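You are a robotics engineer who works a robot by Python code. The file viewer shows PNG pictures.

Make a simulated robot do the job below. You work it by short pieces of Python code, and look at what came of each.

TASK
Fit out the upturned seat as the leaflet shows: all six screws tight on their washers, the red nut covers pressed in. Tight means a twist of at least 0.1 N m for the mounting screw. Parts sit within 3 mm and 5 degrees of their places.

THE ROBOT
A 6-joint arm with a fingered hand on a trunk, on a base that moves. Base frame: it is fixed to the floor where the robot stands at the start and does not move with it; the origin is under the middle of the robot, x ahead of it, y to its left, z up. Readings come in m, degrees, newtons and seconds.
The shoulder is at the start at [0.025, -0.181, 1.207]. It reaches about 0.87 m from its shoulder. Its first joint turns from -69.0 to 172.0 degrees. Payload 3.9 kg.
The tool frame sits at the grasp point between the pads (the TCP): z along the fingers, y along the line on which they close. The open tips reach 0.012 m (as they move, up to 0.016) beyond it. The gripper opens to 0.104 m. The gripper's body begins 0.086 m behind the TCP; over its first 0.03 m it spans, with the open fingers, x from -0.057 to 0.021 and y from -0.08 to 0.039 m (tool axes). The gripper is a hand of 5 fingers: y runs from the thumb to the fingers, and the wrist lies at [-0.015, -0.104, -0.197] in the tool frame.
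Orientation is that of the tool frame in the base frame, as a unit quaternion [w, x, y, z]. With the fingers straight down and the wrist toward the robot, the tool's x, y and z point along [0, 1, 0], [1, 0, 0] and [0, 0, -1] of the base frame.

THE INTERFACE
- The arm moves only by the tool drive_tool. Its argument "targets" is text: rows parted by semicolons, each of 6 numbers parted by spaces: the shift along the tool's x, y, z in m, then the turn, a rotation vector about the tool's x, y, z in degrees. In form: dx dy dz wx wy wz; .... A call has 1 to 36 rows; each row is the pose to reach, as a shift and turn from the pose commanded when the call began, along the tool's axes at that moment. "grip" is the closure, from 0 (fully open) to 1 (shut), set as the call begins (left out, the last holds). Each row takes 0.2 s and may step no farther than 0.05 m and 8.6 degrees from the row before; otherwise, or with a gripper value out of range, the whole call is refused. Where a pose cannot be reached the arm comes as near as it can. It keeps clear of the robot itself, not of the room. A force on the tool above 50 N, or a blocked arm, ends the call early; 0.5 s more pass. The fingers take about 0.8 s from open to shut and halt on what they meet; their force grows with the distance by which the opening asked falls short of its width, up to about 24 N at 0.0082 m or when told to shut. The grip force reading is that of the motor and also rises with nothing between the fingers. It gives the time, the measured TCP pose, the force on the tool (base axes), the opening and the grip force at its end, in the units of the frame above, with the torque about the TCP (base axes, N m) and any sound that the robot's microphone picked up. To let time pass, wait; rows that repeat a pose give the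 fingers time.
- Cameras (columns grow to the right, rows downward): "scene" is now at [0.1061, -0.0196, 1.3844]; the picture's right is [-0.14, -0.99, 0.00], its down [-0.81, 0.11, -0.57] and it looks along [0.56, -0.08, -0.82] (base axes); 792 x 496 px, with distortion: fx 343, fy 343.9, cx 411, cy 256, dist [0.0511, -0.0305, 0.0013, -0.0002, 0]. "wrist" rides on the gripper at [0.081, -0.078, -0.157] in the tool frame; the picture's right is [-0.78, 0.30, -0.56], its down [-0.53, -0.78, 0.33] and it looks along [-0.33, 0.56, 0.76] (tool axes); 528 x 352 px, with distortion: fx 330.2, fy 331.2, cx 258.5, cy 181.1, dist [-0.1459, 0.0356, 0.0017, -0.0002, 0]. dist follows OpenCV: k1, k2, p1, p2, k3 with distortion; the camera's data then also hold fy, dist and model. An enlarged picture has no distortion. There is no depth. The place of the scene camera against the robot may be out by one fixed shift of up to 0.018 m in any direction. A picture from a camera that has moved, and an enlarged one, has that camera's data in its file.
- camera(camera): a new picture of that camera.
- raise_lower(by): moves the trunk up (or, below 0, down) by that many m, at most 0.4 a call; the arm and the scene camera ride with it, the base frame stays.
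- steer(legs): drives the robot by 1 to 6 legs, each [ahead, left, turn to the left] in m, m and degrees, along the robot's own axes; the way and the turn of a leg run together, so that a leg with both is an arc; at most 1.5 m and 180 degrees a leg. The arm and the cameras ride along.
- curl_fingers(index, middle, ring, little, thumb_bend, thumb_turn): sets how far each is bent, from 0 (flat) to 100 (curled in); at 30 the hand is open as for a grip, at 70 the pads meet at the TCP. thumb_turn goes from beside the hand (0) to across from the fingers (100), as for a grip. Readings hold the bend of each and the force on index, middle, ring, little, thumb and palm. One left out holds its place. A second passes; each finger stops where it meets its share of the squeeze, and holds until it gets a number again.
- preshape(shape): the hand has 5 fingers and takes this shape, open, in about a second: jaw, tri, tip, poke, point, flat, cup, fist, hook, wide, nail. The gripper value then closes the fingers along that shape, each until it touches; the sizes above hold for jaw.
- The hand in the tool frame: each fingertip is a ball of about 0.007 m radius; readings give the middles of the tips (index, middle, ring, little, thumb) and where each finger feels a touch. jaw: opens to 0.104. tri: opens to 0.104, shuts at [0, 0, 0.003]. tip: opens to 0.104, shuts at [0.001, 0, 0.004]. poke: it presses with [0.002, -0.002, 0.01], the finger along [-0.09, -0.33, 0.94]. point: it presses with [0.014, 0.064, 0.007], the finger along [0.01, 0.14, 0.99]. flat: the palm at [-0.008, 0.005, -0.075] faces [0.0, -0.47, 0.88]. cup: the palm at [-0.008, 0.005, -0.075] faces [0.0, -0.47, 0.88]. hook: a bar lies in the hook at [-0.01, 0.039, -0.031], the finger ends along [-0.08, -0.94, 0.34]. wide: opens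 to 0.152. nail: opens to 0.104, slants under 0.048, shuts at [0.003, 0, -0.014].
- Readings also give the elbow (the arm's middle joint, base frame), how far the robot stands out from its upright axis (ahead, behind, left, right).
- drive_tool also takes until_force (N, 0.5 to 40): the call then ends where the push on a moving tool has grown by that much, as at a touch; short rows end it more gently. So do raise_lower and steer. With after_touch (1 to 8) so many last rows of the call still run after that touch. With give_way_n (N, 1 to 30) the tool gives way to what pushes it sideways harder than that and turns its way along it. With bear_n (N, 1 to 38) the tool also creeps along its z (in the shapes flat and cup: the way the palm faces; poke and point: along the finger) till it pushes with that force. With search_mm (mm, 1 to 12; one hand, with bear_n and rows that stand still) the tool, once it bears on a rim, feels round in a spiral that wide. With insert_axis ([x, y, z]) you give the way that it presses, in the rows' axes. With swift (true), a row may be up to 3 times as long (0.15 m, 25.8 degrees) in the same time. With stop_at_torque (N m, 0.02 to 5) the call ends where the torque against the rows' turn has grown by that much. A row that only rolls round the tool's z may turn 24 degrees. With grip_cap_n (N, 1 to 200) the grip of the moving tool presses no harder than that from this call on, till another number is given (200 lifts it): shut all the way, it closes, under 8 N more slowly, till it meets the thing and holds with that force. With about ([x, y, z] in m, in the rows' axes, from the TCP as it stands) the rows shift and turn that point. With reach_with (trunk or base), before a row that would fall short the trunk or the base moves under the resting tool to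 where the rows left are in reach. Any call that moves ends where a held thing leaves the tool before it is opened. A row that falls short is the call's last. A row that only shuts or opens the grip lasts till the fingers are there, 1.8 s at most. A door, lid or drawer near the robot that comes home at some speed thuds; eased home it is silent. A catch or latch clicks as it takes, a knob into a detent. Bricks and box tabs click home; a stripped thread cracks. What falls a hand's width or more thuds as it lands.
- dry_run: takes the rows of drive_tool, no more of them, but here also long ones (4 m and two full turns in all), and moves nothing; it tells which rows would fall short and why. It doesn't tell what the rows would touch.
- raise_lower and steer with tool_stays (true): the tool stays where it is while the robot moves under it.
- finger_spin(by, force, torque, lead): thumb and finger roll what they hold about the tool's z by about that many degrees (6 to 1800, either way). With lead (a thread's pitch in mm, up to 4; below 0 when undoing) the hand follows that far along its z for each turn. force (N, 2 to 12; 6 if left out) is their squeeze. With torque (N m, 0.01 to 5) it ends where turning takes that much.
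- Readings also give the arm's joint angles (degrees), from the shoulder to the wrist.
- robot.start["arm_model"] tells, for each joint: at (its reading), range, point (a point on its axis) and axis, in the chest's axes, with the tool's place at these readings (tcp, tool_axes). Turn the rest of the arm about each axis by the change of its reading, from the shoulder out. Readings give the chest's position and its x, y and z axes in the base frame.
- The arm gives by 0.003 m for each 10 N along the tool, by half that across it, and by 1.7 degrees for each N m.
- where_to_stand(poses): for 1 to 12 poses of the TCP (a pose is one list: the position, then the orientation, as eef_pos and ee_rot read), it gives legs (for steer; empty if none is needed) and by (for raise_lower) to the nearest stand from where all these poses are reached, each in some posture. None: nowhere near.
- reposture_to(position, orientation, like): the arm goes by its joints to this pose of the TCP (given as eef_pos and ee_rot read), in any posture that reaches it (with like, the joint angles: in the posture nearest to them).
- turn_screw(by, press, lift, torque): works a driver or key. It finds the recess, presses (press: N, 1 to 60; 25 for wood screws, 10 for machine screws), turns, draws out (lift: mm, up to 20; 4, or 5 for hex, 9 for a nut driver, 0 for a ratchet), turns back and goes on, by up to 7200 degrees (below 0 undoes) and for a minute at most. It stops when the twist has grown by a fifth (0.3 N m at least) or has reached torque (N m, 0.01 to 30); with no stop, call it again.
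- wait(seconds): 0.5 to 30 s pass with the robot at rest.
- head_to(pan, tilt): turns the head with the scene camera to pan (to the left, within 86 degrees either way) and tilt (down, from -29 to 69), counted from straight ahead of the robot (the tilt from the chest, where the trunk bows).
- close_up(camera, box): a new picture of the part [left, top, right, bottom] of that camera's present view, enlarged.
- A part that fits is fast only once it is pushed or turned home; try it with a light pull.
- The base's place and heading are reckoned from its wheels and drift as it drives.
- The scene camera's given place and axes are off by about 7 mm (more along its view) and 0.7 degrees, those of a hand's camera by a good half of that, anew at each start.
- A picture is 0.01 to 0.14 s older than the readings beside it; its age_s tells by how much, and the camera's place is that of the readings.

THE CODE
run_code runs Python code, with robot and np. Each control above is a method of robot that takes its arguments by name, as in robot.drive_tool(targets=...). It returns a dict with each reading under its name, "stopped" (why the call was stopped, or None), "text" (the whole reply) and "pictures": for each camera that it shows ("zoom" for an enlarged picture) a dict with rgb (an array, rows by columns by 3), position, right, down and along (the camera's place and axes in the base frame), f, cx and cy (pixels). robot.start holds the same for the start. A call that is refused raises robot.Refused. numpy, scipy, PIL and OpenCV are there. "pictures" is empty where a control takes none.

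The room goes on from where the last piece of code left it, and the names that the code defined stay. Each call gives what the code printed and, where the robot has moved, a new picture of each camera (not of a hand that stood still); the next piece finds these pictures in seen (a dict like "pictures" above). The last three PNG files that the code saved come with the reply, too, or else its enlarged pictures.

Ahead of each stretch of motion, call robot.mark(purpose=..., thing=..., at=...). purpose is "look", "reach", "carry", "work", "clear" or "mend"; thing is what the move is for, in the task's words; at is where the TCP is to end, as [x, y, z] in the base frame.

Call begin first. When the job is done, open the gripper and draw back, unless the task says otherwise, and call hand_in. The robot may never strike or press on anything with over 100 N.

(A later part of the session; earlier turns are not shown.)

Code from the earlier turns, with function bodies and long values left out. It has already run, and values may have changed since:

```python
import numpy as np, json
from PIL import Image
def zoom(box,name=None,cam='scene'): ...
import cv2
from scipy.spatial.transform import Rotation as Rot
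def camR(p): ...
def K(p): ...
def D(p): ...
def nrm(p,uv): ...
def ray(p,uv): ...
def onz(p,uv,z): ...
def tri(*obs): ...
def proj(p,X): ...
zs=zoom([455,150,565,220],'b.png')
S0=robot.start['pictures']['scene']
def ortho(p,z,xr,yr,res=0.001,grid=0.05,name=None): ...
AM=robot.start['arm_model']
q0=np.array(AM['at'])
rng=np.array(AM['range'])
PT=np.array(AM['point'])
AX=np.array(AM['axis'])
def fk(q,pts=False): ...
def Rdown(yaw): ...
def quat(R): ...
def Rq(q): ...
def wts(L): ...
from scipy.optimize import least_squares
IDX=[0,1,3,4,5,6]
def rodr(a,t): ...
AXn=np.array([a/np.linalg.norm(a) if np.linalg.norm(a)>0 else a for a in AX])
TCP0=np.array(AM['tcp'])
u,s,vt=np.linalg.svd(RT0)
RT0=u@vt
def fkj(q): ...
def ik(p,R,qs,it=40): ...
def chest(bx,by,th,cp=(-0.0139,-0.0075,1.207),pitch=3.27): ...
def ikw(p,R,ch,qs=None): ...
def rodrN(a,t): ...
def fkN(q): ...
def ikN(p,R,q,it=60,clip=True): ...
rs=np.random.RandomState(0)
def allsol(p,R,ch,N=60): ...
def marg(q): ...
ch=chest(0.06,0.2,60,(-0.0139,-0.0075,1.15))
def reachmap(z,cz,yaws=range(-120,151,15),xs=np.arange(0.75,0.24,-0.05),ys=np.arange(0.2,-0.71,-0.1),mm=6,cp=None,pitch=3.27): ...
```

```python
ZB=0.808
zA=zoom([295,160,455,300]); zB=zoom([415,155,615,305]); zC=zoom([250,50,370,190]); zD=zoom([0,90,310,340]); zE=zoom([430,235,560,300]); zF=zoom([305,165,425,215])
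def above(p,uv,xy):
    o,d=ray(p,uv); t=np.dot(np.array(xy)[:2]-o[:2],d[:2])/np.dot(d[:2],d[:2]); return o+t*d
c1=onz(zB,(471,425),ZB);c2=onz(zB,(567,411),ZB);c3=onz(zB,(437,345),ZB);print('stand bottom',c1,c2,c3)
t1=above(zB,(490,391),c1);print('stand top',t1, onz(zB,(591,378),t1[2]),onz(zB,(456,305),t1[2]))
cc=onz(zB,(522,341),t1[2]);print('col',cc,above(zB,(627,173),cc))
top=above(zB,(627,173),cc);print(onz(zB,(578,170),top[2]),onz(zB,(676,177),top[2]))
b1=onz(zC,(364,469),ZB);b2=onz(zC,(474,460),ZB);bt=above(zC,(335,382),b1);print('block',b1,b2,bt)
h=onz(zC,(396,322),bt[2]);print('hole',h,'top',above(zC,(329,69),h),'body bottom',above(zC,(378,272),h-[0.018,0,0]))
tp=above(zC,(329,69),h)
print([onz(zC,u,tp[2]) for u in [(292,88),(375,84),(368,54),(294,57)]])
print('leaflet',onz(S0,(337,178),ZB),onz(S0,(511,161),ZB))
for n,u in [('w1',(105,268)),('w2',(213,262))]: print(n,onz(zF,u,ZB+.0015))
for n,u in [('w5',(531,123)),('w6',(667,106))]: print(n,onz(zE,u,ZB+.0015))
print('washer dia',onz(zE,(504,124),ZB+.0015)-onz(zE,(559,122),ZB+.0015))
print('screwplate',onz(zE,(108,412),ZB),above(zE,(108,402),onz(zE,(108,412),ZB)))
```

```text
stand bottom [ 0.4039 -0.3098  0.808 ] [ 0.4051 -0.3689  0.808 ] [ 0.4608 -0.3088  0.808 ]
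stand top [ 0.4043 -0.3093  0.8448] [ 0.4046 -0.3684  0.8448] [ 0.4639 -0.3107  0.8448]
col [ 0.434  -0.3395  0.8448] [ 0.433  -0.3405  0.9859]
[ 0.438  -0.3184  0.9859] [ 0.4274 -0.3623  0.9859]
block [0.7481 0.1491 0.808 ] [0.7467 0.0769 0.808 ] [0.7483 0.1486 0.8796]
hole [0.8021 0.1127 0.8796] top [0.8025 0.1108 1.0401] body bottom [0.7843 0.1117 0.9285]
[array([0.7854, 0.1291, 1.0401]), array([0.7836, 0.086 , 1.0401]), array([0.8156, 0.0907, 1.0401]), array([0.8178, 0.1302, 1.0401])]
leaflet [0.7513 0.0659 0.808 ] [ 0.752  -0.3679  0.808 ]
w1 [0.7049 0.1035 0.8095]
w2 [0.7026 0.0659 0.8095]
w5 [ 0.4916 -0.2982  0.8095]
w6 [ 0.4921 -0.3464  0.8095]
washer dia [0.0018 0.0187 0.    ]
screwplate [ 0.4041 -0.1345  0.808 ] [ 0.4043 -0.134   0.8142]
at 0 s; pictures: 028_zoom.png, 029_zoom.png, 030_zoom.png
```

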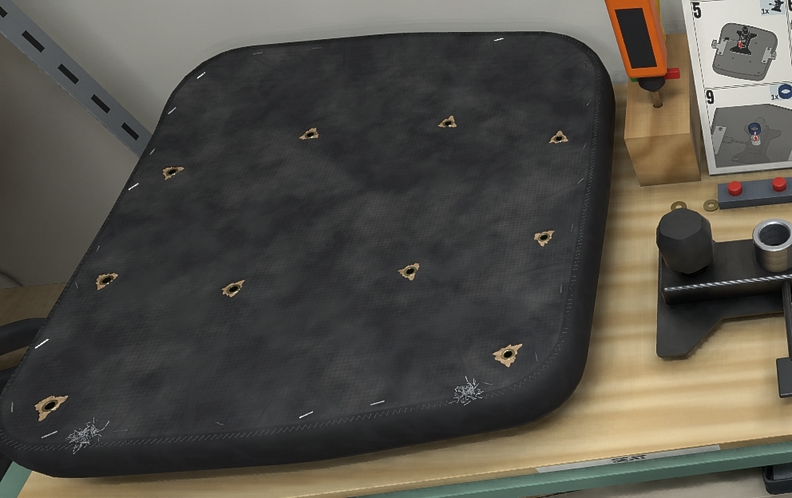

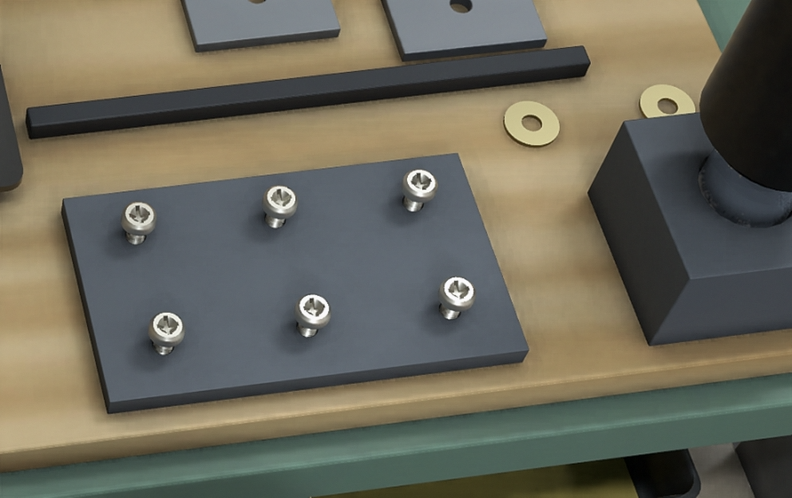

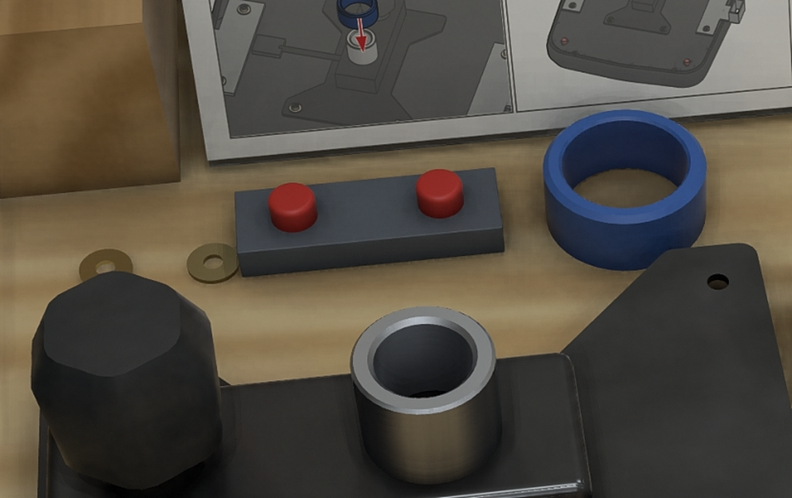

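```python
print(wts([((1.0,0.0,1.0),0)]))
print(wts([((0.675,0.69,0.91),90)]))
print(wts([((0.675,0.69,0.91),-90)]))
robot.mark(purpose='look',thing='room for the base left of the seat',at=[0.372,-0.666,1.184])
r=robot.head_to(pan=40,tilt=58)
print(r['text'])
S1=robot.camera(camera='scene')['pictures']['scene']
print({k:v for k,v in S1.items() if k!='rgb'})
```

```text
legs: None
by: None
legs: [[0.075, 0.375, 0.0], [0.0, 0.0, 60.0]]
by: -0.1
legs: [[0.075, 0.375, 0.0], [0.0, 0.0, 90.0]]
by: -0.1
clock: 1.6
eef_pos: [0.3727, -0.6655, 1.184]
ee_rot: [-0.001, 0.708, 0.707, 0.0]
force: [-1.2, 0.8, 0.2]
wrist_torque: [0.0, -0.02, 0.01]
grip_width: 0.1034
grip_force: 0.1
shape: jaw
bend: [30.0, 30.0, 30.0, 30.0, 30.0, 97.0]
finger forces: [0.1, 0.0, 0.0, 0.0, 0.0, 0.0]
fingertips: [[0.0069, 0.0581, 0.0027], [-0.0106, 0.0587, 0.0039], [-0.0278, 0.059, -0.0005], [-0.0437, 0.0573, -0.0196], [0.0003, -0.0594, 0.0029]]
joint angles: [41.6, 88.5, 0.0, 76.1, 88.0, -90.9, -13.9]
elbow: [0.0546, -0.5124, 1.2188]
trunk travel left (down, up): [-0.312, 0.145]
robot x, y, heading: [-0.0008, 0.0014, -0.0]
stands out: [0.45, 0.286, 0.284, 0.727]
chest position: [-0.0147, -0.0061, 1.207]
chest axes: [[0.9984, 0.0003, -0.057], [0.0, 1.0, 0.0047], [0.057, -0.0047, 0.9984]]
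head pan, tilt: [40.0, 58.0]
{'position': array([0.0788, 0.0467, 1.3772]), 'right': array([ 0.6416, -0.7659, -0.0403]), 'down': array([-0.6787, -0.5426, -0.4949]), 'along': array([ 0.3572,  0.3449, -0.868 ]), 'f': 343.0, 'cx': 411.0, 'cy': 256.0, 'fy': 343.9, 'dist': array([ 0.0511, -0.0305,  0.0013, -0.0002,  0.    ]), 'model': 'radial', 'age_s': 0.088}
at 2 s; pictures: scene, wrist
```

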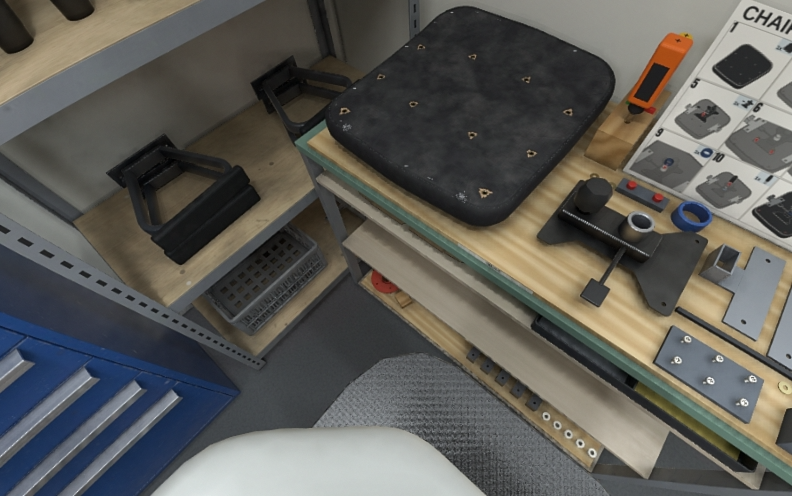

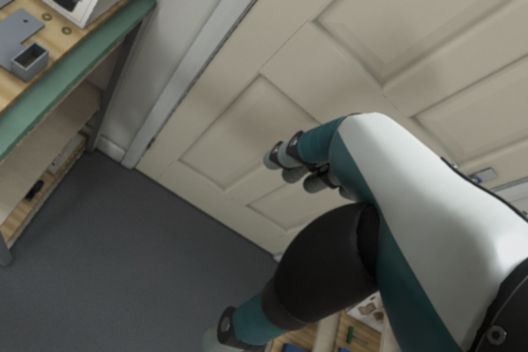

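```python
f=onz(S1,(262,366),0);print('shelf foot',f,'cab',onz(S1,(240,392),0),onz(S1,(160,485),0),'bench leg',onz(S1,(358,282),0))
for uv in [(170,308),(310,190),(0,110),(240,0),(0,145)]:
    o,d=ray(S1,uv);print(uv,o+d*(f[1]-o[1])/d[1])
print('bench corner',onz(S1,(296,141),0.795),onz(S1,(307,142),ZB))
print('leaflet top',[ (lambda o,d:o+d*(0.0659-o[1])/d[1])(*ray(S0,(312,19)))],(lambda o,d:o+d*(-0.368-o[1])/d[1])(*ray(S0,(521,8))))
Z1=[zoom([325,30,505,143],'a.png'),zoom([450,70,620,210],'b.png')]
```

```text
shelf foot [-0.1017  0.7336  0.    ] cab [-0.2139  0.7213  0.    ] [-0.565   0.6875  0.    ] bench leg [0.3959 0.6933 0.    ]
(170, 308) [-0.0821  0.7336  0.586 ]
(310, 190) [0.384  0.7336 0.5996]
(0, 110) [0.0232 0.7336 1.0965]
(240, 0) [0.411  0.7336 1.0777]
(0, 145) [-0.0111  0.7336  1.0602]
bench corner [0.3901 0.7038 0.795 ] [0.3971 0.6658 0.808 ]
leaflet top [array([0.9346, 0.0659, 1.0708])] [ 0.9061 -0.368   1.0794]
at 2 s; pictures: a.png, b.png
```

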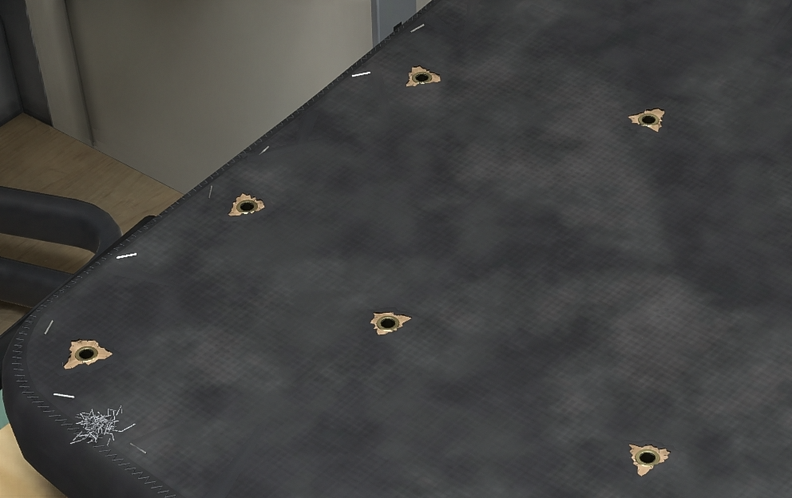

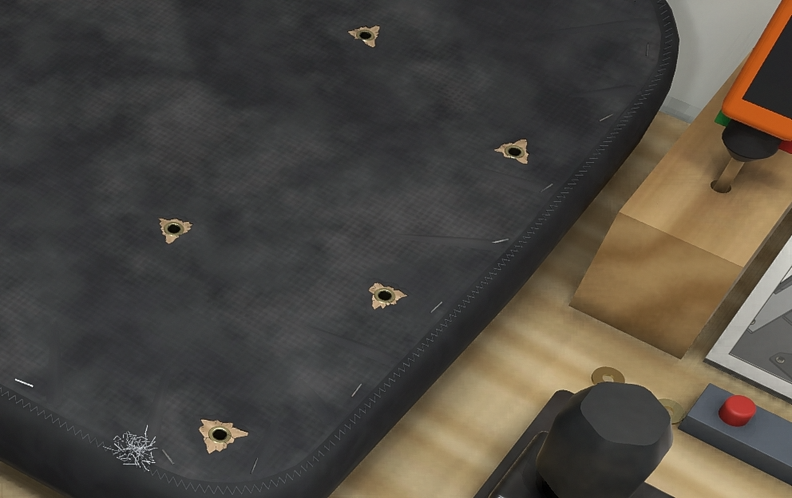

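```python
from scipy.signal import fftconvolve
from scipy.ndimage import map_coordinates, gaussian_filter
CAL={'scene':np.zeros(9),'wrist':np.zeros(9)}   # rot(cam), trans(cam), trans(robot)
def Rz(a): c,s=np.cos(a),np.sin(a); return np.array([[c,-s,0],[s,c,0],[0,0,1.]])
STANDS=[np.zeros(3)]   # odom->bench: rotate by th about the robot's place, shift dx,dy
STC=[np.zeros(3)]      # odom pose of the robot at that stand
LAST=dict(robot.start)
def o2b(X,s=None,k=-1):
    s=STANDS[k] if s is None else s; c=np.r_[STC[k][:2],0]
    return (np.array(X,float)-c)@Rz(s[2]).T+c+[s[0],s[1],0]
def b2o(X,k=-1):
    s=STANDS[k]; c=np.r_[STC[k][:2],0]
    return (np.array(X,float)-c-[s[0],s[1],0])@Rz(s[2])+c
def campose(pos,R,cam,k,cal=None,s=None,e=None):
    cal=CAL[cam] if cal is None else cal; s=STANDS[k] if s is None else s
    p=pos+R@cal[3:6]+Rz(np.radians(STC[k][2]))@cal[6:9]; R2=R@cv2.Rodrigues(np.array(cal[:3]))[0]
    if e is not None: p=p+e[3:]; R2=cv2.Rodrigues(np.array(e[:3]))[0]@R2
    return o2b(p,s,k),Rz(s[2])@R2
def fix(p,cam,k=-1,e=None):
    q=dict(p); pos,R=campose(np.array(p['position'],float),camR(p),cam,k,e=e)
    q.update(position=pos,right=R[:,0],down=R[:,1],along=R[:,2],raw=p); return q
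def snap(cam): return fix(robot.camera(camera=cam)['pictures'][cam],cam)
SZ={'scene':(792,496),'wrist':(528,352)}
def zoomat(cam,full,X,half):
    W,H=SZ[cam]; X=np.array(X,float)
    if np.dot(X-full['position'],full['along'])<0.03: return None
    xc=(X-full['position'])@camR(full)
    if abs(xc[0]/xc[2])>1.3 or abs(xc[1]/xc[2])>0.9: return None
    u=proj(full,X)[0]
    if not(2<u[0]<W-2 and 2<u[1]<H-2): return None
    uv=proj(full,X+half*np.array([[1,1,0],[1,-1,0],[-1,1,0],[-1,-1,0]]))
    w=max(np.ptp(uv[:,0]),np.ptp(uv[:,1])*W/H,W/6.5); w=min(w,W); h=w*H/W
    l=np.clip(u[0]-w/2,0,W-w);t=np.clip(u[1]-h/2,0,H-h)
    return fix(zoom([l,t,l+w,t+h],cam=cam),cam)
def patch(z,X,half,res):
    n=int(half/res); g=np.arange(-n,n+1)*res
    Xg,Yg=np.meshgrid(X[0]-g,X[1]-g,indexing='ij')
    Pc=(np.c_[Xg.ravel(),Yg.ravel(),np.full(Xg.size,X[2])]-z['position'])@camR(z)
    uv=(Pc[:,:2]/Pc[:,2:]*z['f']+[z['cx'],z['cy']]).reshape(2*n+1,2*n+1,2).astype(np.float32)
    return cv2.remap(np.ascontiguousarray(z['rgb']),uv[...,0],uv[...,1],cv2.INTER_CUBIC,borderMode=cv2.BORDER_REPLICATE),n
def fitc(z,X,r,search=0.006,pol=0,dr=0.15,res=None,band=None):
    X=np.array(X,float); res=res or max(r/45,0.00008)
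    im,n=patch(z,X,r*(1+dr)+search+0.001,res)
    pix=np.linalg.norm(X-z['position'])/z['f']/res
    f=gaussian_filter(im.astype(float),(max(1,0.6*pix),max(1,0.6*pix),0))
    if pol: f=f.mean(2,keepdims=True)
    gi,gj=np.gradient(f,axis=(0,1))
    if pol:
        a,b=gi[...,0]*pol,gj[...,0]*pol; m=np.hypot(a,b); sc=1/(m+np.percentile(m,85)+1e-6); a,b=a*sc,b*sc
    else:
        a,b=(gi**2-gj**2).sum(2),(2*gi*gj).sum(2); m=np.hypot(a,b); sc=1/(m+np.percentile(m,85)+1e-6); a,b=a*sc,b*sc
    best=(-9,)
    I,Jg=np.mgrid[-n:n+1,-n:n+1]
    for rr in np.linspace(r*(1-dr),r*(1+dr),9)/res:
        k=int(rr+4);ii,jj=np.mgrid[-k:k+1,-k:k+1];d=np.hypot(ii,jj);w=np.exp(-(d-rr)**2/2);w/=w.sum();an=np.arctan2(jj,ii)*(1 if pol else 2)
        s=fftconvolve(a,(w*np.cos(an))[::-1,::-1],'same')+fftconvolve(b,(w*np.sin(an))[::-1,::-1],'same')
        s[np.hypot(I,Jg)>search/res]=-9
        i,j=np.unravel_index(s.argmax(),s.shape)
        if s[i,j]>best[0]: best=(s[i,j],i,j,rr)
    score,ci,cj,rr=best; v=np.array([ci,cj,rr],float)
    an=np.linspace(0,2*np.pi,90,endpoint=False); bw=(band/res if band else max(3,1.5*pix)); t=np.arange(-bw,bw+.01,0.25)
    for it in range(2):
        ii=v[0]+np.outer(np.cos(an),v[2]+t);jj=v[1]+np.outer(np.sin(an),v[2]+t)
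        G=np.stack([map_coordinates(gi[...,c],[ii,jj],order=1)*np.cos(an)[:,None]+map_coordinates(gj[...,c],[ii,jj],order=1)*np.sin(an)[:,None] for c in range(f.shape[2])],-1)
        G=G[...,0]*pol if pol else np.linalg.norm(G,axis=-1)
        k=G.argmax(1);ok=(k>0)&(k<len(t)-1)&(G.max(1)>0.15*np.median(G.max(1)))
        if ok.sum()<15: break
        pi,pj=ii[np.arange(90),k][ok],jj[np.arange(90),k][ok]
        v=least_squares(lambda v:np.hypot(pi-v[0],pj-v[1])-v[2],v,loss='cauchy',f_scale=max(0.5,0.25*pix)).x
    C=np.array([X[0]-(v[0]-n)*res,X[1]-(v[1]-n)*res,X[2]])
    s=150/im.shape[0];tile=cv2.resize(im,(150,150),interpolation=cv2.INTER_AREA)
    for a_ in an[::5]: cv2.circle(tile,(int(round((v[1]+.5+v[2]*np.sin(a_))*s-.5)),int(round((v[0]+.5+v[2]*np.cos(a_))*s-.5))),0,(255,0,255),1)
    return dict(C=C,r=v[2]*res,score=float(score),tile=tile,z=z)
def montage(T,name='m.png',w=6):
    T=list(T)
    if not T: T=[np.zeros((150,150,3),np.uint8)]
    w=min(w,len(T))
    while len(T)%w: T.append(np.zeros_like(T[0]))
    Image.fromarray(np.vstack([np.hstack(T[i:i+w]) for i in range(0,len(T),w)])).save(name)
LM={};LR={}
ZS=0.885
for n,uv in dict(hLF=(422,77),hLN=(246,207),cL=(87,354),mLN=(387,323),mLF=(648,119)).items(): LM[n]=onz(Z1[0],uv,ZS);LR[n]=(0.003,1)
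for n,uv in dict(mRF=(365,35),hRF=(514,152),hRN=(385,295),mRN=(174,229),cR=(220,434)).items(): LM[n]=onz(Z1[1],uv,ZS);LR[n]=(0.003,1)
IMS=[];OBS=[]
def observe(cam,names,search=0.005,show='m.png',add=True,dr=0.15,minscore=0.3,pr=True):
    full=snap(cam);T=[];out={}
    for n in names:
        r,pol=LR[n]; z=zoomat(cam,full,LM[n],r*1.2+search+0.002)
        if z is None: continue
        f=fitc(z,LM[n],r,search,pol,dr); cv2.putText(f['tile'],n+(' X' if f['score']<minscore else ''),(2,12),0,0.45,(255,255,0),1);T.append(f['tile'])
        if pr: print('%s %s d(mm)=%s r=%.2f s=%.2f'%(n,f['C'],((f['C']-LM[n])[:2]*1000).round(2),f['r']*1000,f['score']))
        if f['score']>=minscore: out[n]=f
    if add and out:
        raw=full['raw'];IMS.append(dict(cam=cam,pos=np.array(raw['position'],float),R=camR(raw),k=len(STANDS)-1,e=np.zeros(6),full=raw))
        for n,f in out.items():
            xc=(f['C']-f['z']['position'])@camR(f['z']); OBS.append([len(IMS)-1,n,xc[:2]/xc[2]])
    if show: montage(T,show)
    return out
SEAT=list(LM)
o=observe('scene',SEAT,dr=0.3)
```

```text
hLF [0.7527 0.6051 0.885 ] d(mm)=[-0.2   0.13] r=3.74 s=0.53
hLN [0.6051 0.6049 0.885 ] d(mm)=[0.77 0.3 ] r=3.73 s=0.52
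cL [0.4691 0.5889 0.885 ] d(mm)=[-0.05  0.73] r=3.73 s=0.53
mLN [0.577  0.4838 0.885 ] d(mm)=[ 0.29 -0.26] r=3.70 s=0.58
mLF [0.794  0.4788 0.885 ] d(mm)=[-0.23 -0.41] r=3.73 s=0.57
mRF [0.7925 0.3323 0.885 ] d(mm)=[0.04 0.06] r=3.71 s=0.60
hRF [0.7484 0.2071 0.885 ] d(mm)=[0.61 0.11] r=3.69 s=0.63
hRN [0.6017 0.2069 0.885 ] d(mm)=[-0.43 -0.  ] r=3.69 s=0.64
mRN [0.5758 0.3269 0.885 ] d(mm)=[0.14 0.44] r=3.69 s=0.65
cR [0.4668 0.2225 0.885 ] d(mm)=[-0.36 -0.01] r=3.68 s=0.67
at 2 s; pictures: m.png
```

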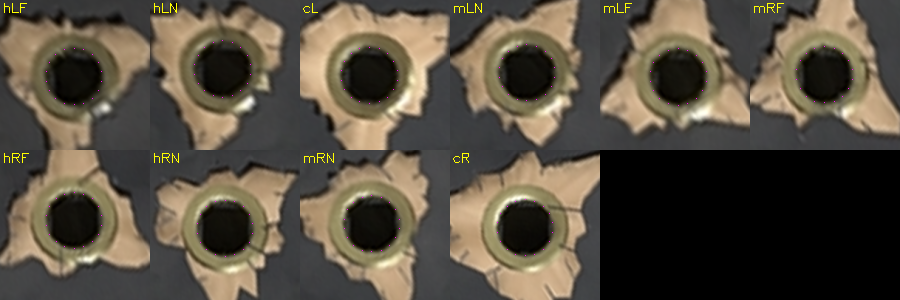

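```python
for n in SEAT: LM[n]=o[n]['C'];LR[n]=(0.0037,1)
ZW=ZB+0.0016
for n,p in dict(w1=(0.7049,0.1035),w2=(0.7026,0.0659),w5=(0.4916,-0.2982),w6=(0.4921,-0.3464)).items(): LM[n]=np.r_[p,ZW];LR[n]=(0.0095,0)
LM['w3']=onz(zs,(247,141),ZW);LM['w4']=onz(zs,(369,129),ZW);LR['w3']=LR['w4']=(0.0095,0)
for n,uv in dict(bLF=(207,80),bLN=(256,235),bRF=(308,84),bRN=(367,240)).items(): LM[n]=onz(zB,uv,ZB+0.004);LR[n]=(0.0035,0)
for n,uv in dict(kF=(533,124),kN=(574,322)).items(): LM[n]=onz(zA,uv,ZB+0.004);LR[n]=(0.0035,0)
b=onz(zE,(135,238),ZB+0.0062);t=above(zE,(138,215),b);print(b,t)
for n,uv in dict(s1=(138,215),s2=(280,199),s3=(420,183),s4=(167,326),s5=(312,308),s6=(457,291)).items(): LM[n]=onz(zE,uv,t[2]);LR[n]=(0.0045,-1)
PARTS=['w1','w2','w3','w4','w5','w6','bLF','bLN','bRF','bRN','kF','kN','s1','s2','s3','s4','s5','s6']
o=observe('scene',PARTS,search=0.008,show='a.png')
robot.mark(purpose='look',thing='parts on the bench',at=[0.372,-0.666,1.184])
r=robot.head_to(pan=-20,tilt=50);LAST=r
o=observe('scene',PARTS+SEAT,search=0.008,show='b.png')
```

```text
[ 0.462  -0.1547  0.8142] [ 0.4621 -0.1544  0.8275]
w1 [0.7028 0.0956 0.8096] d(mm)=[-2.07 -7.88] r=8.76 s=0.20
w2 [0.7006 0.0736 0.8096] d(mm)=[-2.    7.73] r=7.88 s=0.23
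w5 [ 0.4879 -0.3055  0.8096] d(mm)=[-3.65 -7.32] r=9.75 s=0.67
bLF [ 0.6989 -0.2272  0.812 ] d(mm)=[-4.48 -8.15] r=3.90 s=0.53
bLN [ 0.5543 -0.2269  0.812 ] d(mm)=[-3.39 -7.82] r=3.92 s=0.89
bRN [ 0.5399 -0.2966  0.812 ] d(mm)=[-3.69 -7.46] r=3.93 s=0.97
kF [ 0.6678 -0.1132  0.812 ] d(mm)=[ 1.66 -5.07] r=3.54 s=0.17
kN [ 0.5008 -0.113   0.812 ] d(mm)=[-6.36 -4.69] r=3.97 s=0.16
s1 [ 0.4593 -0.1625  0.8275] d(mm)=[-2.75 -8.14] r=5.06 s=0.23
s2 [ 0.4594 -0.2088  0.8275] d(mm)=[-2.4  -8.23] r=5.17 s=0.36
s3 [ 0.4589 -0.2547  0.8275] d(mm)=[-2.65 -8.06] r=5.32 s=0.60
s4 [ 0.4182 -0.1631  0.8275] d(mm)=[-2.51 -8.54] r=5.21 s=0.46
s5 [ 0.4157 -0.2057  0.8275] d(mm)=[-5.06 -5.44] r=3.67 s=0.28
s6 [ 0.4181 -0.2546  0.8275] d(mm)=[-2.39 -8.22] r=5.18 s=0.45
w1 [0.7059 0.1055 0.8096] d(mm)=[1.03 2.03] r=9.27 s=0.55
w2 [0.7036 0.068  0.8096] d(mm)=[1.01 2.13] r=9.30 s=0.76
w3 [ 0.7291 -0.3018  0.8096] d(mm)=[2.18 1.78] r=9.28 s=0.88
w4 [ 0.729  -0.3454  0.8096] d(mm)=[2.01 1.71] r=9.28 s=0.65
w5 [ 0.4932 -0.2965  0.8096] d(mm)=[1.58 1.74] r=9.24 s=0.90
w6 [ 0.4935 -0.3446  0.8096] d(mm)=[1.44 1.81] r=9.20 s=0.53
bLF [ 0.705  -0.2169  0.812 ] d(mm)=[1.56 2.13] r=3.95 s=0.98
bLN [ 0.559  -0.2167  0.812 ] d(mm)=[1.28 2.35] r=3.95 s=0.99
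bRF [ 0.6907 -0.2884  0.812 ] d(mm)=[1.39 1.55] r=3.93 s=0.98
bRN [ 0.5448 -0.2868  0.812 ] d(mm)=[1.17 2.24] r=3.97 s=0.99
kF [ 0.6671 -0.1059  0.812 ] d(mm)=[0.97 2.21] r=3.82 s=0.99
kN [ 0.5086 -0.1058  0.812 ] d(mm)=[1.4 2.5] r=3.81 s=0.99
s1 [ 0.4636 -0.1527  0.8275] d(mm)=[1.49 1.63] r=4.49 s=0.83
s2 [ 0.4636 -0.1989  0.8275] d(mm)=[1.8  1.63] r=4.49 s=0.79
s3 [ 0.4635 -0.2451  0.8275] d(mm)=[2.01 1.53] r=4.50 s=0.78
s4 [ 0.4224 -0.1526  0.8275] d(mm)=[1.62 1.93] r=4.48 s=0.91
s5 [ 0.4224 -0.1988  0.8275] d(mm)=[1.59 1.44] r=4.48 s=0.87
s6 [ 0.4223 -0.2451  0.8275] d(mm)=[1.81 1.33] r=4.50 s=0.87
mLF [0.7923 0.4785 0.885 ] d(mm)=[-1.75 -0.31] r=4.28 s=0.25
mRF [0.7933 0.3349 0.885 ] d(mm)=[0.78 2.52] r=3.40 s=0.25
hRF [0.7519 0.2089 0.885 ] d(mm)=[3.44 1.79] r=3.84 s=0.25
hRN [0.596 0.212 0.885] d(mm)=[-5.7   5.09] r=3.68 s=0.28
mRN [0.5761 0.3298 0.885 ] d(mm)=[0.36 2.84] r=3.12 s=0.22
cR [0.4705 0.2239 0.885 ] d(mm)=[3.63 1.45] r=3.35 s=0.26
at 3 s; pictures: scene, wrist, a.png, b.png
```

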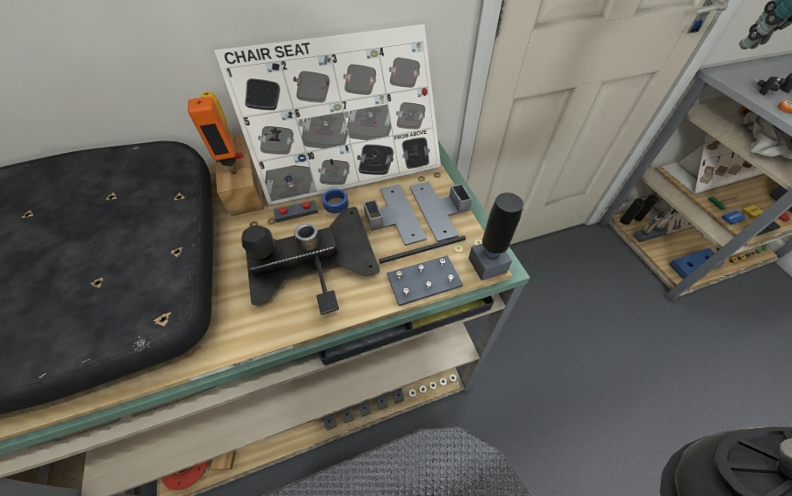

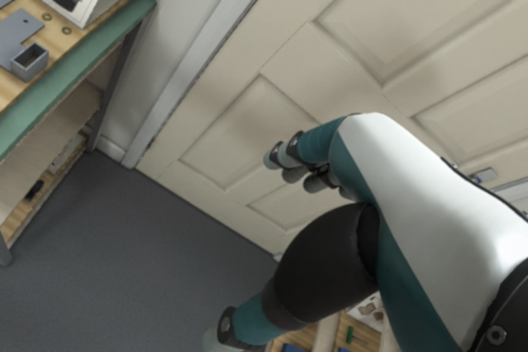

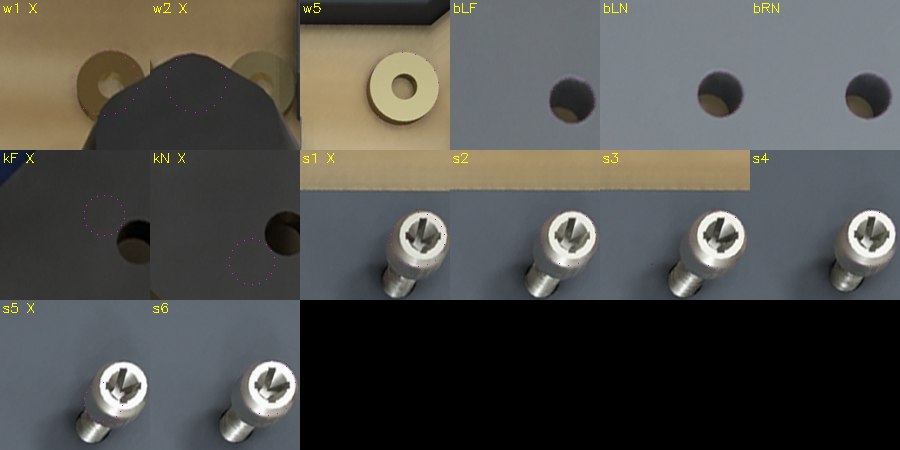

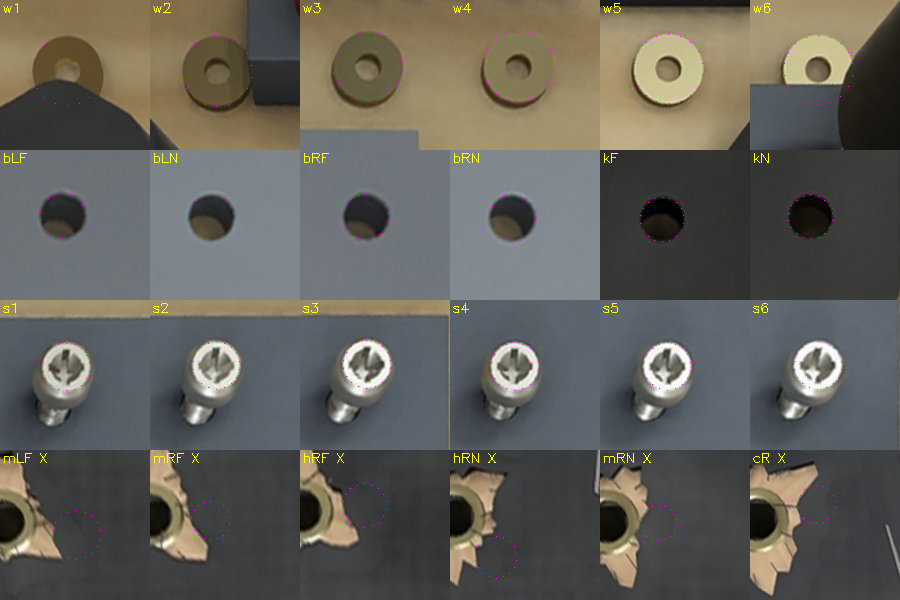

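```python
IMS.clear();OBS.clear()
for n in PARTS: LM[n]=o[n]['C']
for n in SEAT: LM[n]=LM[n]+[0.003,0.012,0]
for n in PARTS: LR[n]={'w':(0.00927,0),'b':(0.00395,0),'k':(0.0038,0),'s':(0.0045,-1)}[n[0]]
o=observe('scene',[p for p in PARTS if p not in('w1','w6')]+SEAT,search=0.006,show='b.png',dr=0.08,pr=False)
for n in o: LM[n]=o[n]['C']; print(n,LM[n],round(o[n]['score'],2))
from scipy.spatial.transform import Slerp
def upd(r):
    global LAST
    LAST=r; return r
def tcp(r=None):
    r=r or LAST; return o2b(r['eef_pos']),Rz(STANDS[-1][2])@Rq(r['ee_rot'])
def yawof(R): return np.degrees(np.arctan2(R[1,1],R[0,1]))
def basepose(r=None):
    b=(r or LAST)['robot x, y, heading']; p=o2b([b[0],b[1],0]); return np.array([p[0],p[1],b[2]+np.degrees(STANDS[-1][2])])
def chestat(b=None):
    r=LAST; bo=r['robot x, y, heading']; Ro=Rz(np.radians(bo[2]))
    cp=Ro.T@(np.array(r['chest position'])-[bo[0],bo[1],0]); Rc=Ro.T@np.array(r['chest axes']).T
    b=basepose() if b is None else b; Rb=Rz(np.radians(b[2])); return Rb@cp+[b[0],b[1],0],Rb@Rc
def st(r=None):
    r=r or LAST;p,R=tcp(r)
    print('t=%.1f p=%s yaw=%.2f tilt=%s F=%s T=%s w=%.4f gf=%.1f ff=%s q=%s cz=%.3f stop=%s'%(r['clock'],p,yawof(R),np.degrees(R[:2,2]).round(2),r['force'],r['wrist_torque'],r['grip_width'],r['grip_force'],r['finger forces'],np.round(r['joint angles']).astype(int).tolist(),r['chest position'][2],r['stopped']))
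    known=set(robot.start)
    for l in r['text'].split('\n'):
        if l.split(':')[0] not in known and not l.startswith('at '): print('   >',l)
def asR(R): return Rdown(R) if np.isscalar(R) else R
def path(wps,v=0.04,w=7.5,blend=0.06,start=None,ease=True):
    p0,R0=start or tcp()
    Ps=[p0]+[np.array(p,float) for p,_ in wps];Rs=[R0]
    for _,R in wps: Rs.append(Rs[-1] if R is None else asR(R))
    X=np.array([np.r_[p,(Rot.from_matrix(R@R0.T)).as_rotvec()] for p,R in zip(Ps,Rs)])
    pts=[X[0]]
    for i in range(1,len(X)-1):
        a,b=X[i-1]-X[i],X[i+1]-X[i];la,lb=np.linalg.norm(a[:3])+1e-9,np.linalg.norm(b[:3])+1e-9
        A=X[i]+a*min(0.5,blend/la);B=X[i]+b*min(0.5,blend/lb)
        for t in np.linspace(0,1,12): pts.append((1-t)**2*A+2*t*(1-t)*X[i]+t*t*B)
    pts.append(X[-1]);pts=np.array(pts);d=np.diff(pts,axis=0)
    s=np.r_[0,np.cumsum(np.maximum(np.linalg.norm(d[:,:3],axis=1)/v,np.degrees(np.linalg.norm(d[:,3:],axis=1))/w)+1e-9)]
    for n in range(1,80):
        k=np.arange(n);wt=np.minimum(1,np.minimum((k+1)/2.2,(n-k)/2.8)) if ease else np.ones(n)
        if wt.sum()>=s[-1]: break
    u=np.cumsum(wt)/wt.sum()*s[-1]
    Y=np.stack([np.interp(u,s,pts[:,j]) for j in range(6)],1)
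    return [(y[:3],Rot.from_rotvec(y[3:]).as_matrix()@R0) for y in Y]
def rowsof(poses):
    p0,R0=tcp()
    return '; '.join(' '.join('%.5f'%x for x in np.r_[R0.T@(p-p0),np.degrees(Rot.from_matrix(R0.T@R).as_rotvec())]) for p,R in poses)
def check(poses,b=None,qs=None):
    c,Rc=chestat(b);q=np.array(LAST['joint angles'] if qs is None else qs,float);out=[]
    for p,R in poses:
        q,n,P=ik(Rc.T@(p-c),Rc.T@R,q);out.append((q.copy(),n,P@Rc.T+c))
    print('model: rows %d worst err %.4f min margin %.0f end q %s'%(len(out),max(o[1] for o in out),min(marg(o[0]) for o in out),out[-1][0].round(0)))
    return out
def go(wps,v=0.04,w=7.5,blend=0.06,hold=0,dry=False,ease=True,quiet=False,**kw):
    poses=path(wps,v,w,blend,ease=ease);poses+=[poses[-1]]*hold;rows=rowsof(poses)
    if dry:
        o=check(poses);print(robot.dry_run(targets=rows)['text']);return o
    r=upd(robot.drive_tool(targets=rows,**kw))
    if not quiet or r['stopped']: st(r)
    return r
def mark(purpose,thing,at): robot.mark(purpose=purpose,thing=thing,at=[float(x) for x in b2o(at)])
def plan(poses,xs=(0.04,),ys=np.arange(-0.45,0.401,0.025),ths=np.arange(-10,76,5),frm=None,top=5,cap=18,wm=0.05):
    frm=basepose() if frm is None else frm
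    G=np.array([(x,y,t) for x in xs for y in ys for t in ths]);C=[chestat(g) for g in G];M=np.full(len(G),99.);Q=[]
    for p,R in poses:
        R=asR(R);pp=np.array([Rc.T@(np.array(p)-c) for c,Rc in C]);RR=np.array([Rc.T@R for c,Rc in C]);best=np.full(len(G),-99.);qb=np.zeros((len(G),7))
        for seed in ([50,30,0,60,20,-70,0],[41,70,0,70,80,-90,-14],[40,20,0,90,10,-90,60]):
            q,n,P=ikN(pp,RR,np.tile(np.array(seed,float),(len(G),1)),it=45)
            m=np.minimum(np.minimum(q-rng[:,0],rng[:,1]-q)[:,IDX].min(1),np.minimum((q[:,3]-15)*0.8,(-q[:,5]-10)));m=np.minimum(m,q[:,1]+12);m[n>5e-4]=-99
            k=m>best;best[k]=m[k];qb[k]=q[k]
        M=np.minimum(M,best);Q.append(qb)
    cost=np.hypot(np.linalg.norm(G[:,:2]-frm[:2],axis=1),np.radians(G[:,2]-frm[2])*0.45)-wm*np.minimum(M,cap)
    I=np.argsort(cost)[:top]
    for i in I: print(G[i],'margin %.0f'%M[i],[q[i].round().astype(int).tolist() for q in Q][:3])
    return G[I[0]]
plan([((0.615,-0.353,0.83),90),((0.615,-0.353,0.99),90)])
plan([((0.68,0.15,0.91),90),((0.68,0.15,0.99),90)],frm=np.array([0.04,-0.2,25]))
plan([((0.635,-0.15,0.83),90),((0.635,-0.15,0.99),90)],frm=np.array([0.04,0.1,40]))
plan([((0.68,0.685,0.91),90),((0.68,0.66,0.99),90)],frm=np.array([0.04,0,30]))
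```

```text
w2 [0.7035 0.0681 0.8096] 0.76
w3 [ 0.729  -0.3018  0.8096] 0.86
w4 [ 0.7289 -0.3454  0.8096] 0.59
w5 [ 0.4931 -0.2965  0.8096] 0.86
bLF [ 0.705  -0.2169  0.812 ] 0.98
bLN [ 0.559  -0.2167  0.812 ] 0.99
bRF [ 0.6908 -0.2883  0.812 ] 0.99
bRN [ 0.5448 -0.2868  0.812 ] 0.99
kF [ 0.6671 -0.1059  0.812 ] 0.98
kN [ 0.5084 -0.1059  0.812 ] 0.99
s1 [ 0.4636 -0.1527  0.8275] 0.73
s2 [ 0.4637 -0.1989  0.8275] 0.72
s3 [ 0.4635 -0.2451  0.8275] 0.73
s4 [ 0.4223 -0.1526  0.8275] 0.84
s5 [ 0.4223 -0.1989  0.8275] 0.8
s6 [ 0.4223 -0.2451  0.8275] 0.79
mLF [0.7944 0.4915 0.885 ] 0.63
mRF [0.7941 0.3455 0.885 ] 0.64
hRF [0.7508 0.2203 0.885 ] 0.67
hRN [0.6034 0.2197 0.885 ] 0.69
mRN [0.5763 0.339  0.885 ] 0.69
cR [0.4678 0.2347 0.885 ] 0.71
[ 0.04  0.   25.  ] margin 22 [[16, 64, 0, 66, 98, -89, -87], [17, 82, 0, 76, 115, -93, -75]]
[ 0.04  -0.025 25.   ] margin 25 [[14, 64, 0, 71, 98, -87, -82], [16, 82, 0, 80, 116, -90, -71]]
[ 0.04 -0.05 25.  ] margin 26 [[13, 63, 0, 76, 97, -85, -78], [17, 81, 0, 85, 114, -89, -67]]
[ 0.04   0.025 25.   ] margin 18 [[20, 64, 0, 59, 96, -92, -91], [20, 81, 0, 70, 113, -97, -78]]
[ 0.04  -0.075 25.   ] margin 27 [[13, 61, 0, 80, 95, -84, -74], [18, 78, 0, 88, 111, -88, -63]]
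[ 0.04  -0.175 45.   ] margin 19 [[61, 7, 0, 52, 32, -85, -46], [67, 7, 0, 56, 31, -93, -42]]
[ 0.04 -0.15 45.  ] margin 18 [[57, 10, 0, 59, 34, -88, -45], [63, 10, 0, 63, 34, -97, -40]]
[ 0.04  -0.125 40.   ] margin 17 [[58, 6, 0, 58, 33, -89, -48], [64, 6, 0, 62, 33, -98, -43]]
[ 0.04 -0.2  50.  ] margin 22 [[61, 11, 0, 53, 33, -84, -44], [66, 12, 0, 57, 32, -93, -40]]
[ 0.04  -0.225 50.   ] margin 21 [[66, 9, 0, 42, 31, -79, -46], [71, 9, 0, 48, 30, -88, -41]]
[ 0.04   0.075 30.   ] margin 37 [[9, 64, 0, 83, 98, -78, -69], [9, 87, 0, 91, 119, -77, -61]]
[ 0.04  0.05 30.  ] margin 34 [[10, 61, 0, 86, 94, -79, -66], [15, 80, 0, 94, 111, -81, -55]]
[ 0.04   0.025 30.   ] margin 30 [[12, 57, 0, 88, 89, -80, -62], [20, 73, 0, 97, 104, -85, -49]]
[ 0.04  0.   30.  ] margin 26 [[15, 53, 0, 90, 85, -82, -59], [24, 67, 0, 99, 99, -89, -45]]
[ 0.04  -0.025 35.   ] margin 41 [[4, 63, 0, 94, 93, -71, -56], [1, 95, 0, 101, 123, -61, -52]]
[ 0.04  0.3  55.  ] margin 21 [[62, 14, 0, 49, 33, -81, -43], [63, 17, 0, 62, 35, -94, -36]]
[ 0.04  0.3  50.  ] margin 18 [[69, 8, 0, 37, 30, -77, -47], [68, 11, 0, 53, 31, -91, -40]]
[ 0.04   0.325 50.   ] margin 20 [[62, 10, 0, 49, 32, -82, -44], [64, 13, 0, 61, 34, -95, -39]]
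[ 0.04   0.275 60.   ] margin 23 [[61, 18, 0, 49, 35, -80, -41], [62, 22, 0, 62, 37, -92, -35]]
[ 0.04   0.275 55.   ] margin 17 [[68, 12, 0, 37, 31, -76, -45], [67, 15, 0, 54, 32, -90, -38]]
at 3 s; pictures: b.png
```

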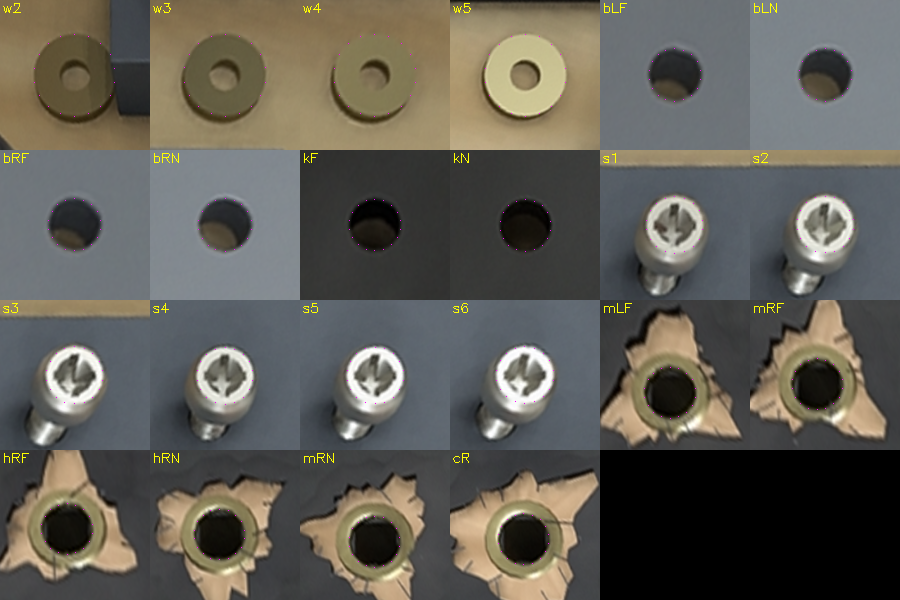

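```python
def leg(b):
    c=basepose();ph=np.radians(b[2]-c[2]);d=(Rz(np.radians(c[2])).T@np.r_[b[0]-c[0],b[1]-c[1],0])[:2]
    if abs(ph)>1e-4: d=np.linalg.solve(np.array([[np.sin(ph),-(1-np.cos(ph))],[1-np.cos(ph),np.sin(ph)]])/ph,d)
    return [float(d[0]),float(d[1]),float(np.degrees(ph))]
def newstand(r):
    bo=np.array(r['robot x, y, heading'],float);pb=o2b([bo[0],bo[1],0])
    STANDS.append(np.array([pb[0]-bo[0],pb[1]-bo[1],STANDS[-1][2]]));STC.append(bo);SPRI.append(STANDS[-1].copy())
SPRI=[np.zeros(3)]
def drive(*bs,**kw):
    L=leg(bs[0]);r=robot.steer(legs=[L],**kw);newstand(r);upd(r);print('leg',np.round(L,3),'asked',bs[0],'base',basepose(),'out',r['stands out']);st(r);return r
def tcp_after(b):
    p,R=tcp();c=basepose();Rr=Rz(np.radians(b[2]-c[2]));return Rr@(p-[c[0],c[1],0])+[b[0],b[1],0],Rr@R
B=(0.04,0.0,27)
mark('reach','right arm bracket',tcp_after(B)[0])
r=drive(B)
o=observe('scene',[p for p in PARTS if p not in('w1','w6')]+SEAT,search=0.02,show='b.png',dr=0.08)
```

```text
leg [ 0.04  -0.011 27.   ] asked (0.04, 0.0, 27) base [ 0.0393  0.     27.3   ] out [0.448, 0.306, 0.287, 0.728]
t=5.2 p=[ 0.676  -0.4241  1.1839] yaw=27.17 tilt=[-0.1   0.06] F=[-0.4, 0.1, 0.3] T=[0.0, -0.01, 0.02] w=0.1038 gf=0.0 ff=[0.1, 0.0, 0.0, 0.0, 0.0, 0.1] q=[42, 88, 0, 76, 88, -91, -14] cz=1.208 stop=None
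w2 [0.6977 0.069  0.8096] d(mm)=[-5.81  0.85] r=9.25 s=0.82
w3 [ 0.7255 -0.2995  0.8096] d(mm)=[-3.56  2.31] r=9.23 s=0.84
w4 [ 0.7259 -0.3429  0.8096] d(mm)=[-3.03  2.49] r=9.21 s=0.64
w5 [ 0.4908 -0.2964  0.8096] d(mm)=[-2.35  0.11] r=9.20 s=0.91
bLF [ 0.7009 -0.2153  0.812 ] d(mm)=[-4.12  1.63] r=3.92 s=0.99
bLN [ 0.5555 -0.2164  0.812 ] d(mm)=[-3.44  0.31] r=3.93 s=0.99
bRF [ 0.6872 -0.2865  0.812 ] d(mm)=[-3.62  1.81] r=3.91 s=0.98
bRN [ 0.5421 -0.2865  0.812 ] d(mm)=[-2.67  0.38] r=3.93 s=0.99
kF [ 0.6614 -0.1063  0.812 ] d(mm)=[-5.65 -0.39] r=3.80 s=0.99
kN [ 0.5034 -0.1077  0.812 ] d(mm)=[-5.   -1.82] r=3.81 s=0.97
s1 [ 0.4601 -0.1536  0.8275] d(mm)=[-3.47 -0.94] r=4.47 s=0.95
s2 [ 0.4605 -0.1997  0.8275] d(mm)=[-3.2  -0.79] r=4.47 s=0.90
s3 [ 0.4608 -0.2457  0.8275] d(mm)=[-2.65 -0.63] r=4.47 s=0.90
s4 [ 0.4191 -0.1541  0.8275] d(mm)=[-3.2  -1.46] r=4.45 s=0.96
s5 [ 0.4195 -0.2001  0.8275] d(mm)=[-2.83 -1.2 ] r=4.46 s=0.89
s6 [ 0.4198 -0.246   0.8275] d(mm)=[-2.44 -0.96] r=4.46 s=0.86
hLF [0.7415 0.6173 0.885 ] d(mm)=[-14.22   0.17] r=3.72 s=0.94
hLN [0.5938 0.6148 0.885 ] d(mm)=[-14.35  -2.16] r=3.71 s=0.94
cL [0.4582 0.5969 0.885 ] d(mm)=[-13.97  -4.02] r=3.72 s=0.95
mLN [0.5675 0.4943 0.885 ] d(mm)=[-12.5   -1.52] r=3.70 s=0.95
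mLF [0.785  0.4924 0.885 ] d(mm)=[-9.43  0.93] r=3.76 s=0.95
mRF [0.7857 0.3462 0.885 ] d(mm)=[-8.41  0.73] r=3.71 s=0.95
hRF [0.7433 0.2206 0.885 ] d(mm)=[-7.53  0.33] r=3.67 s=0.96
hRN [0.5961 0.2187 0.885 ] d(mm)=[-7.26 -1.  ] r=3.67 s=0.95
mRN [0.5684 0.3379 0.885 ] d(mm)=[-7.92 -1.06] r=3.69 s=0.96
cR [0.461  0.2326 0.885 ] d(mm)=[-6.79 -2.04] r=3.69 s=0.96
at 5 s; pictures: scene, wrist, b.png
```

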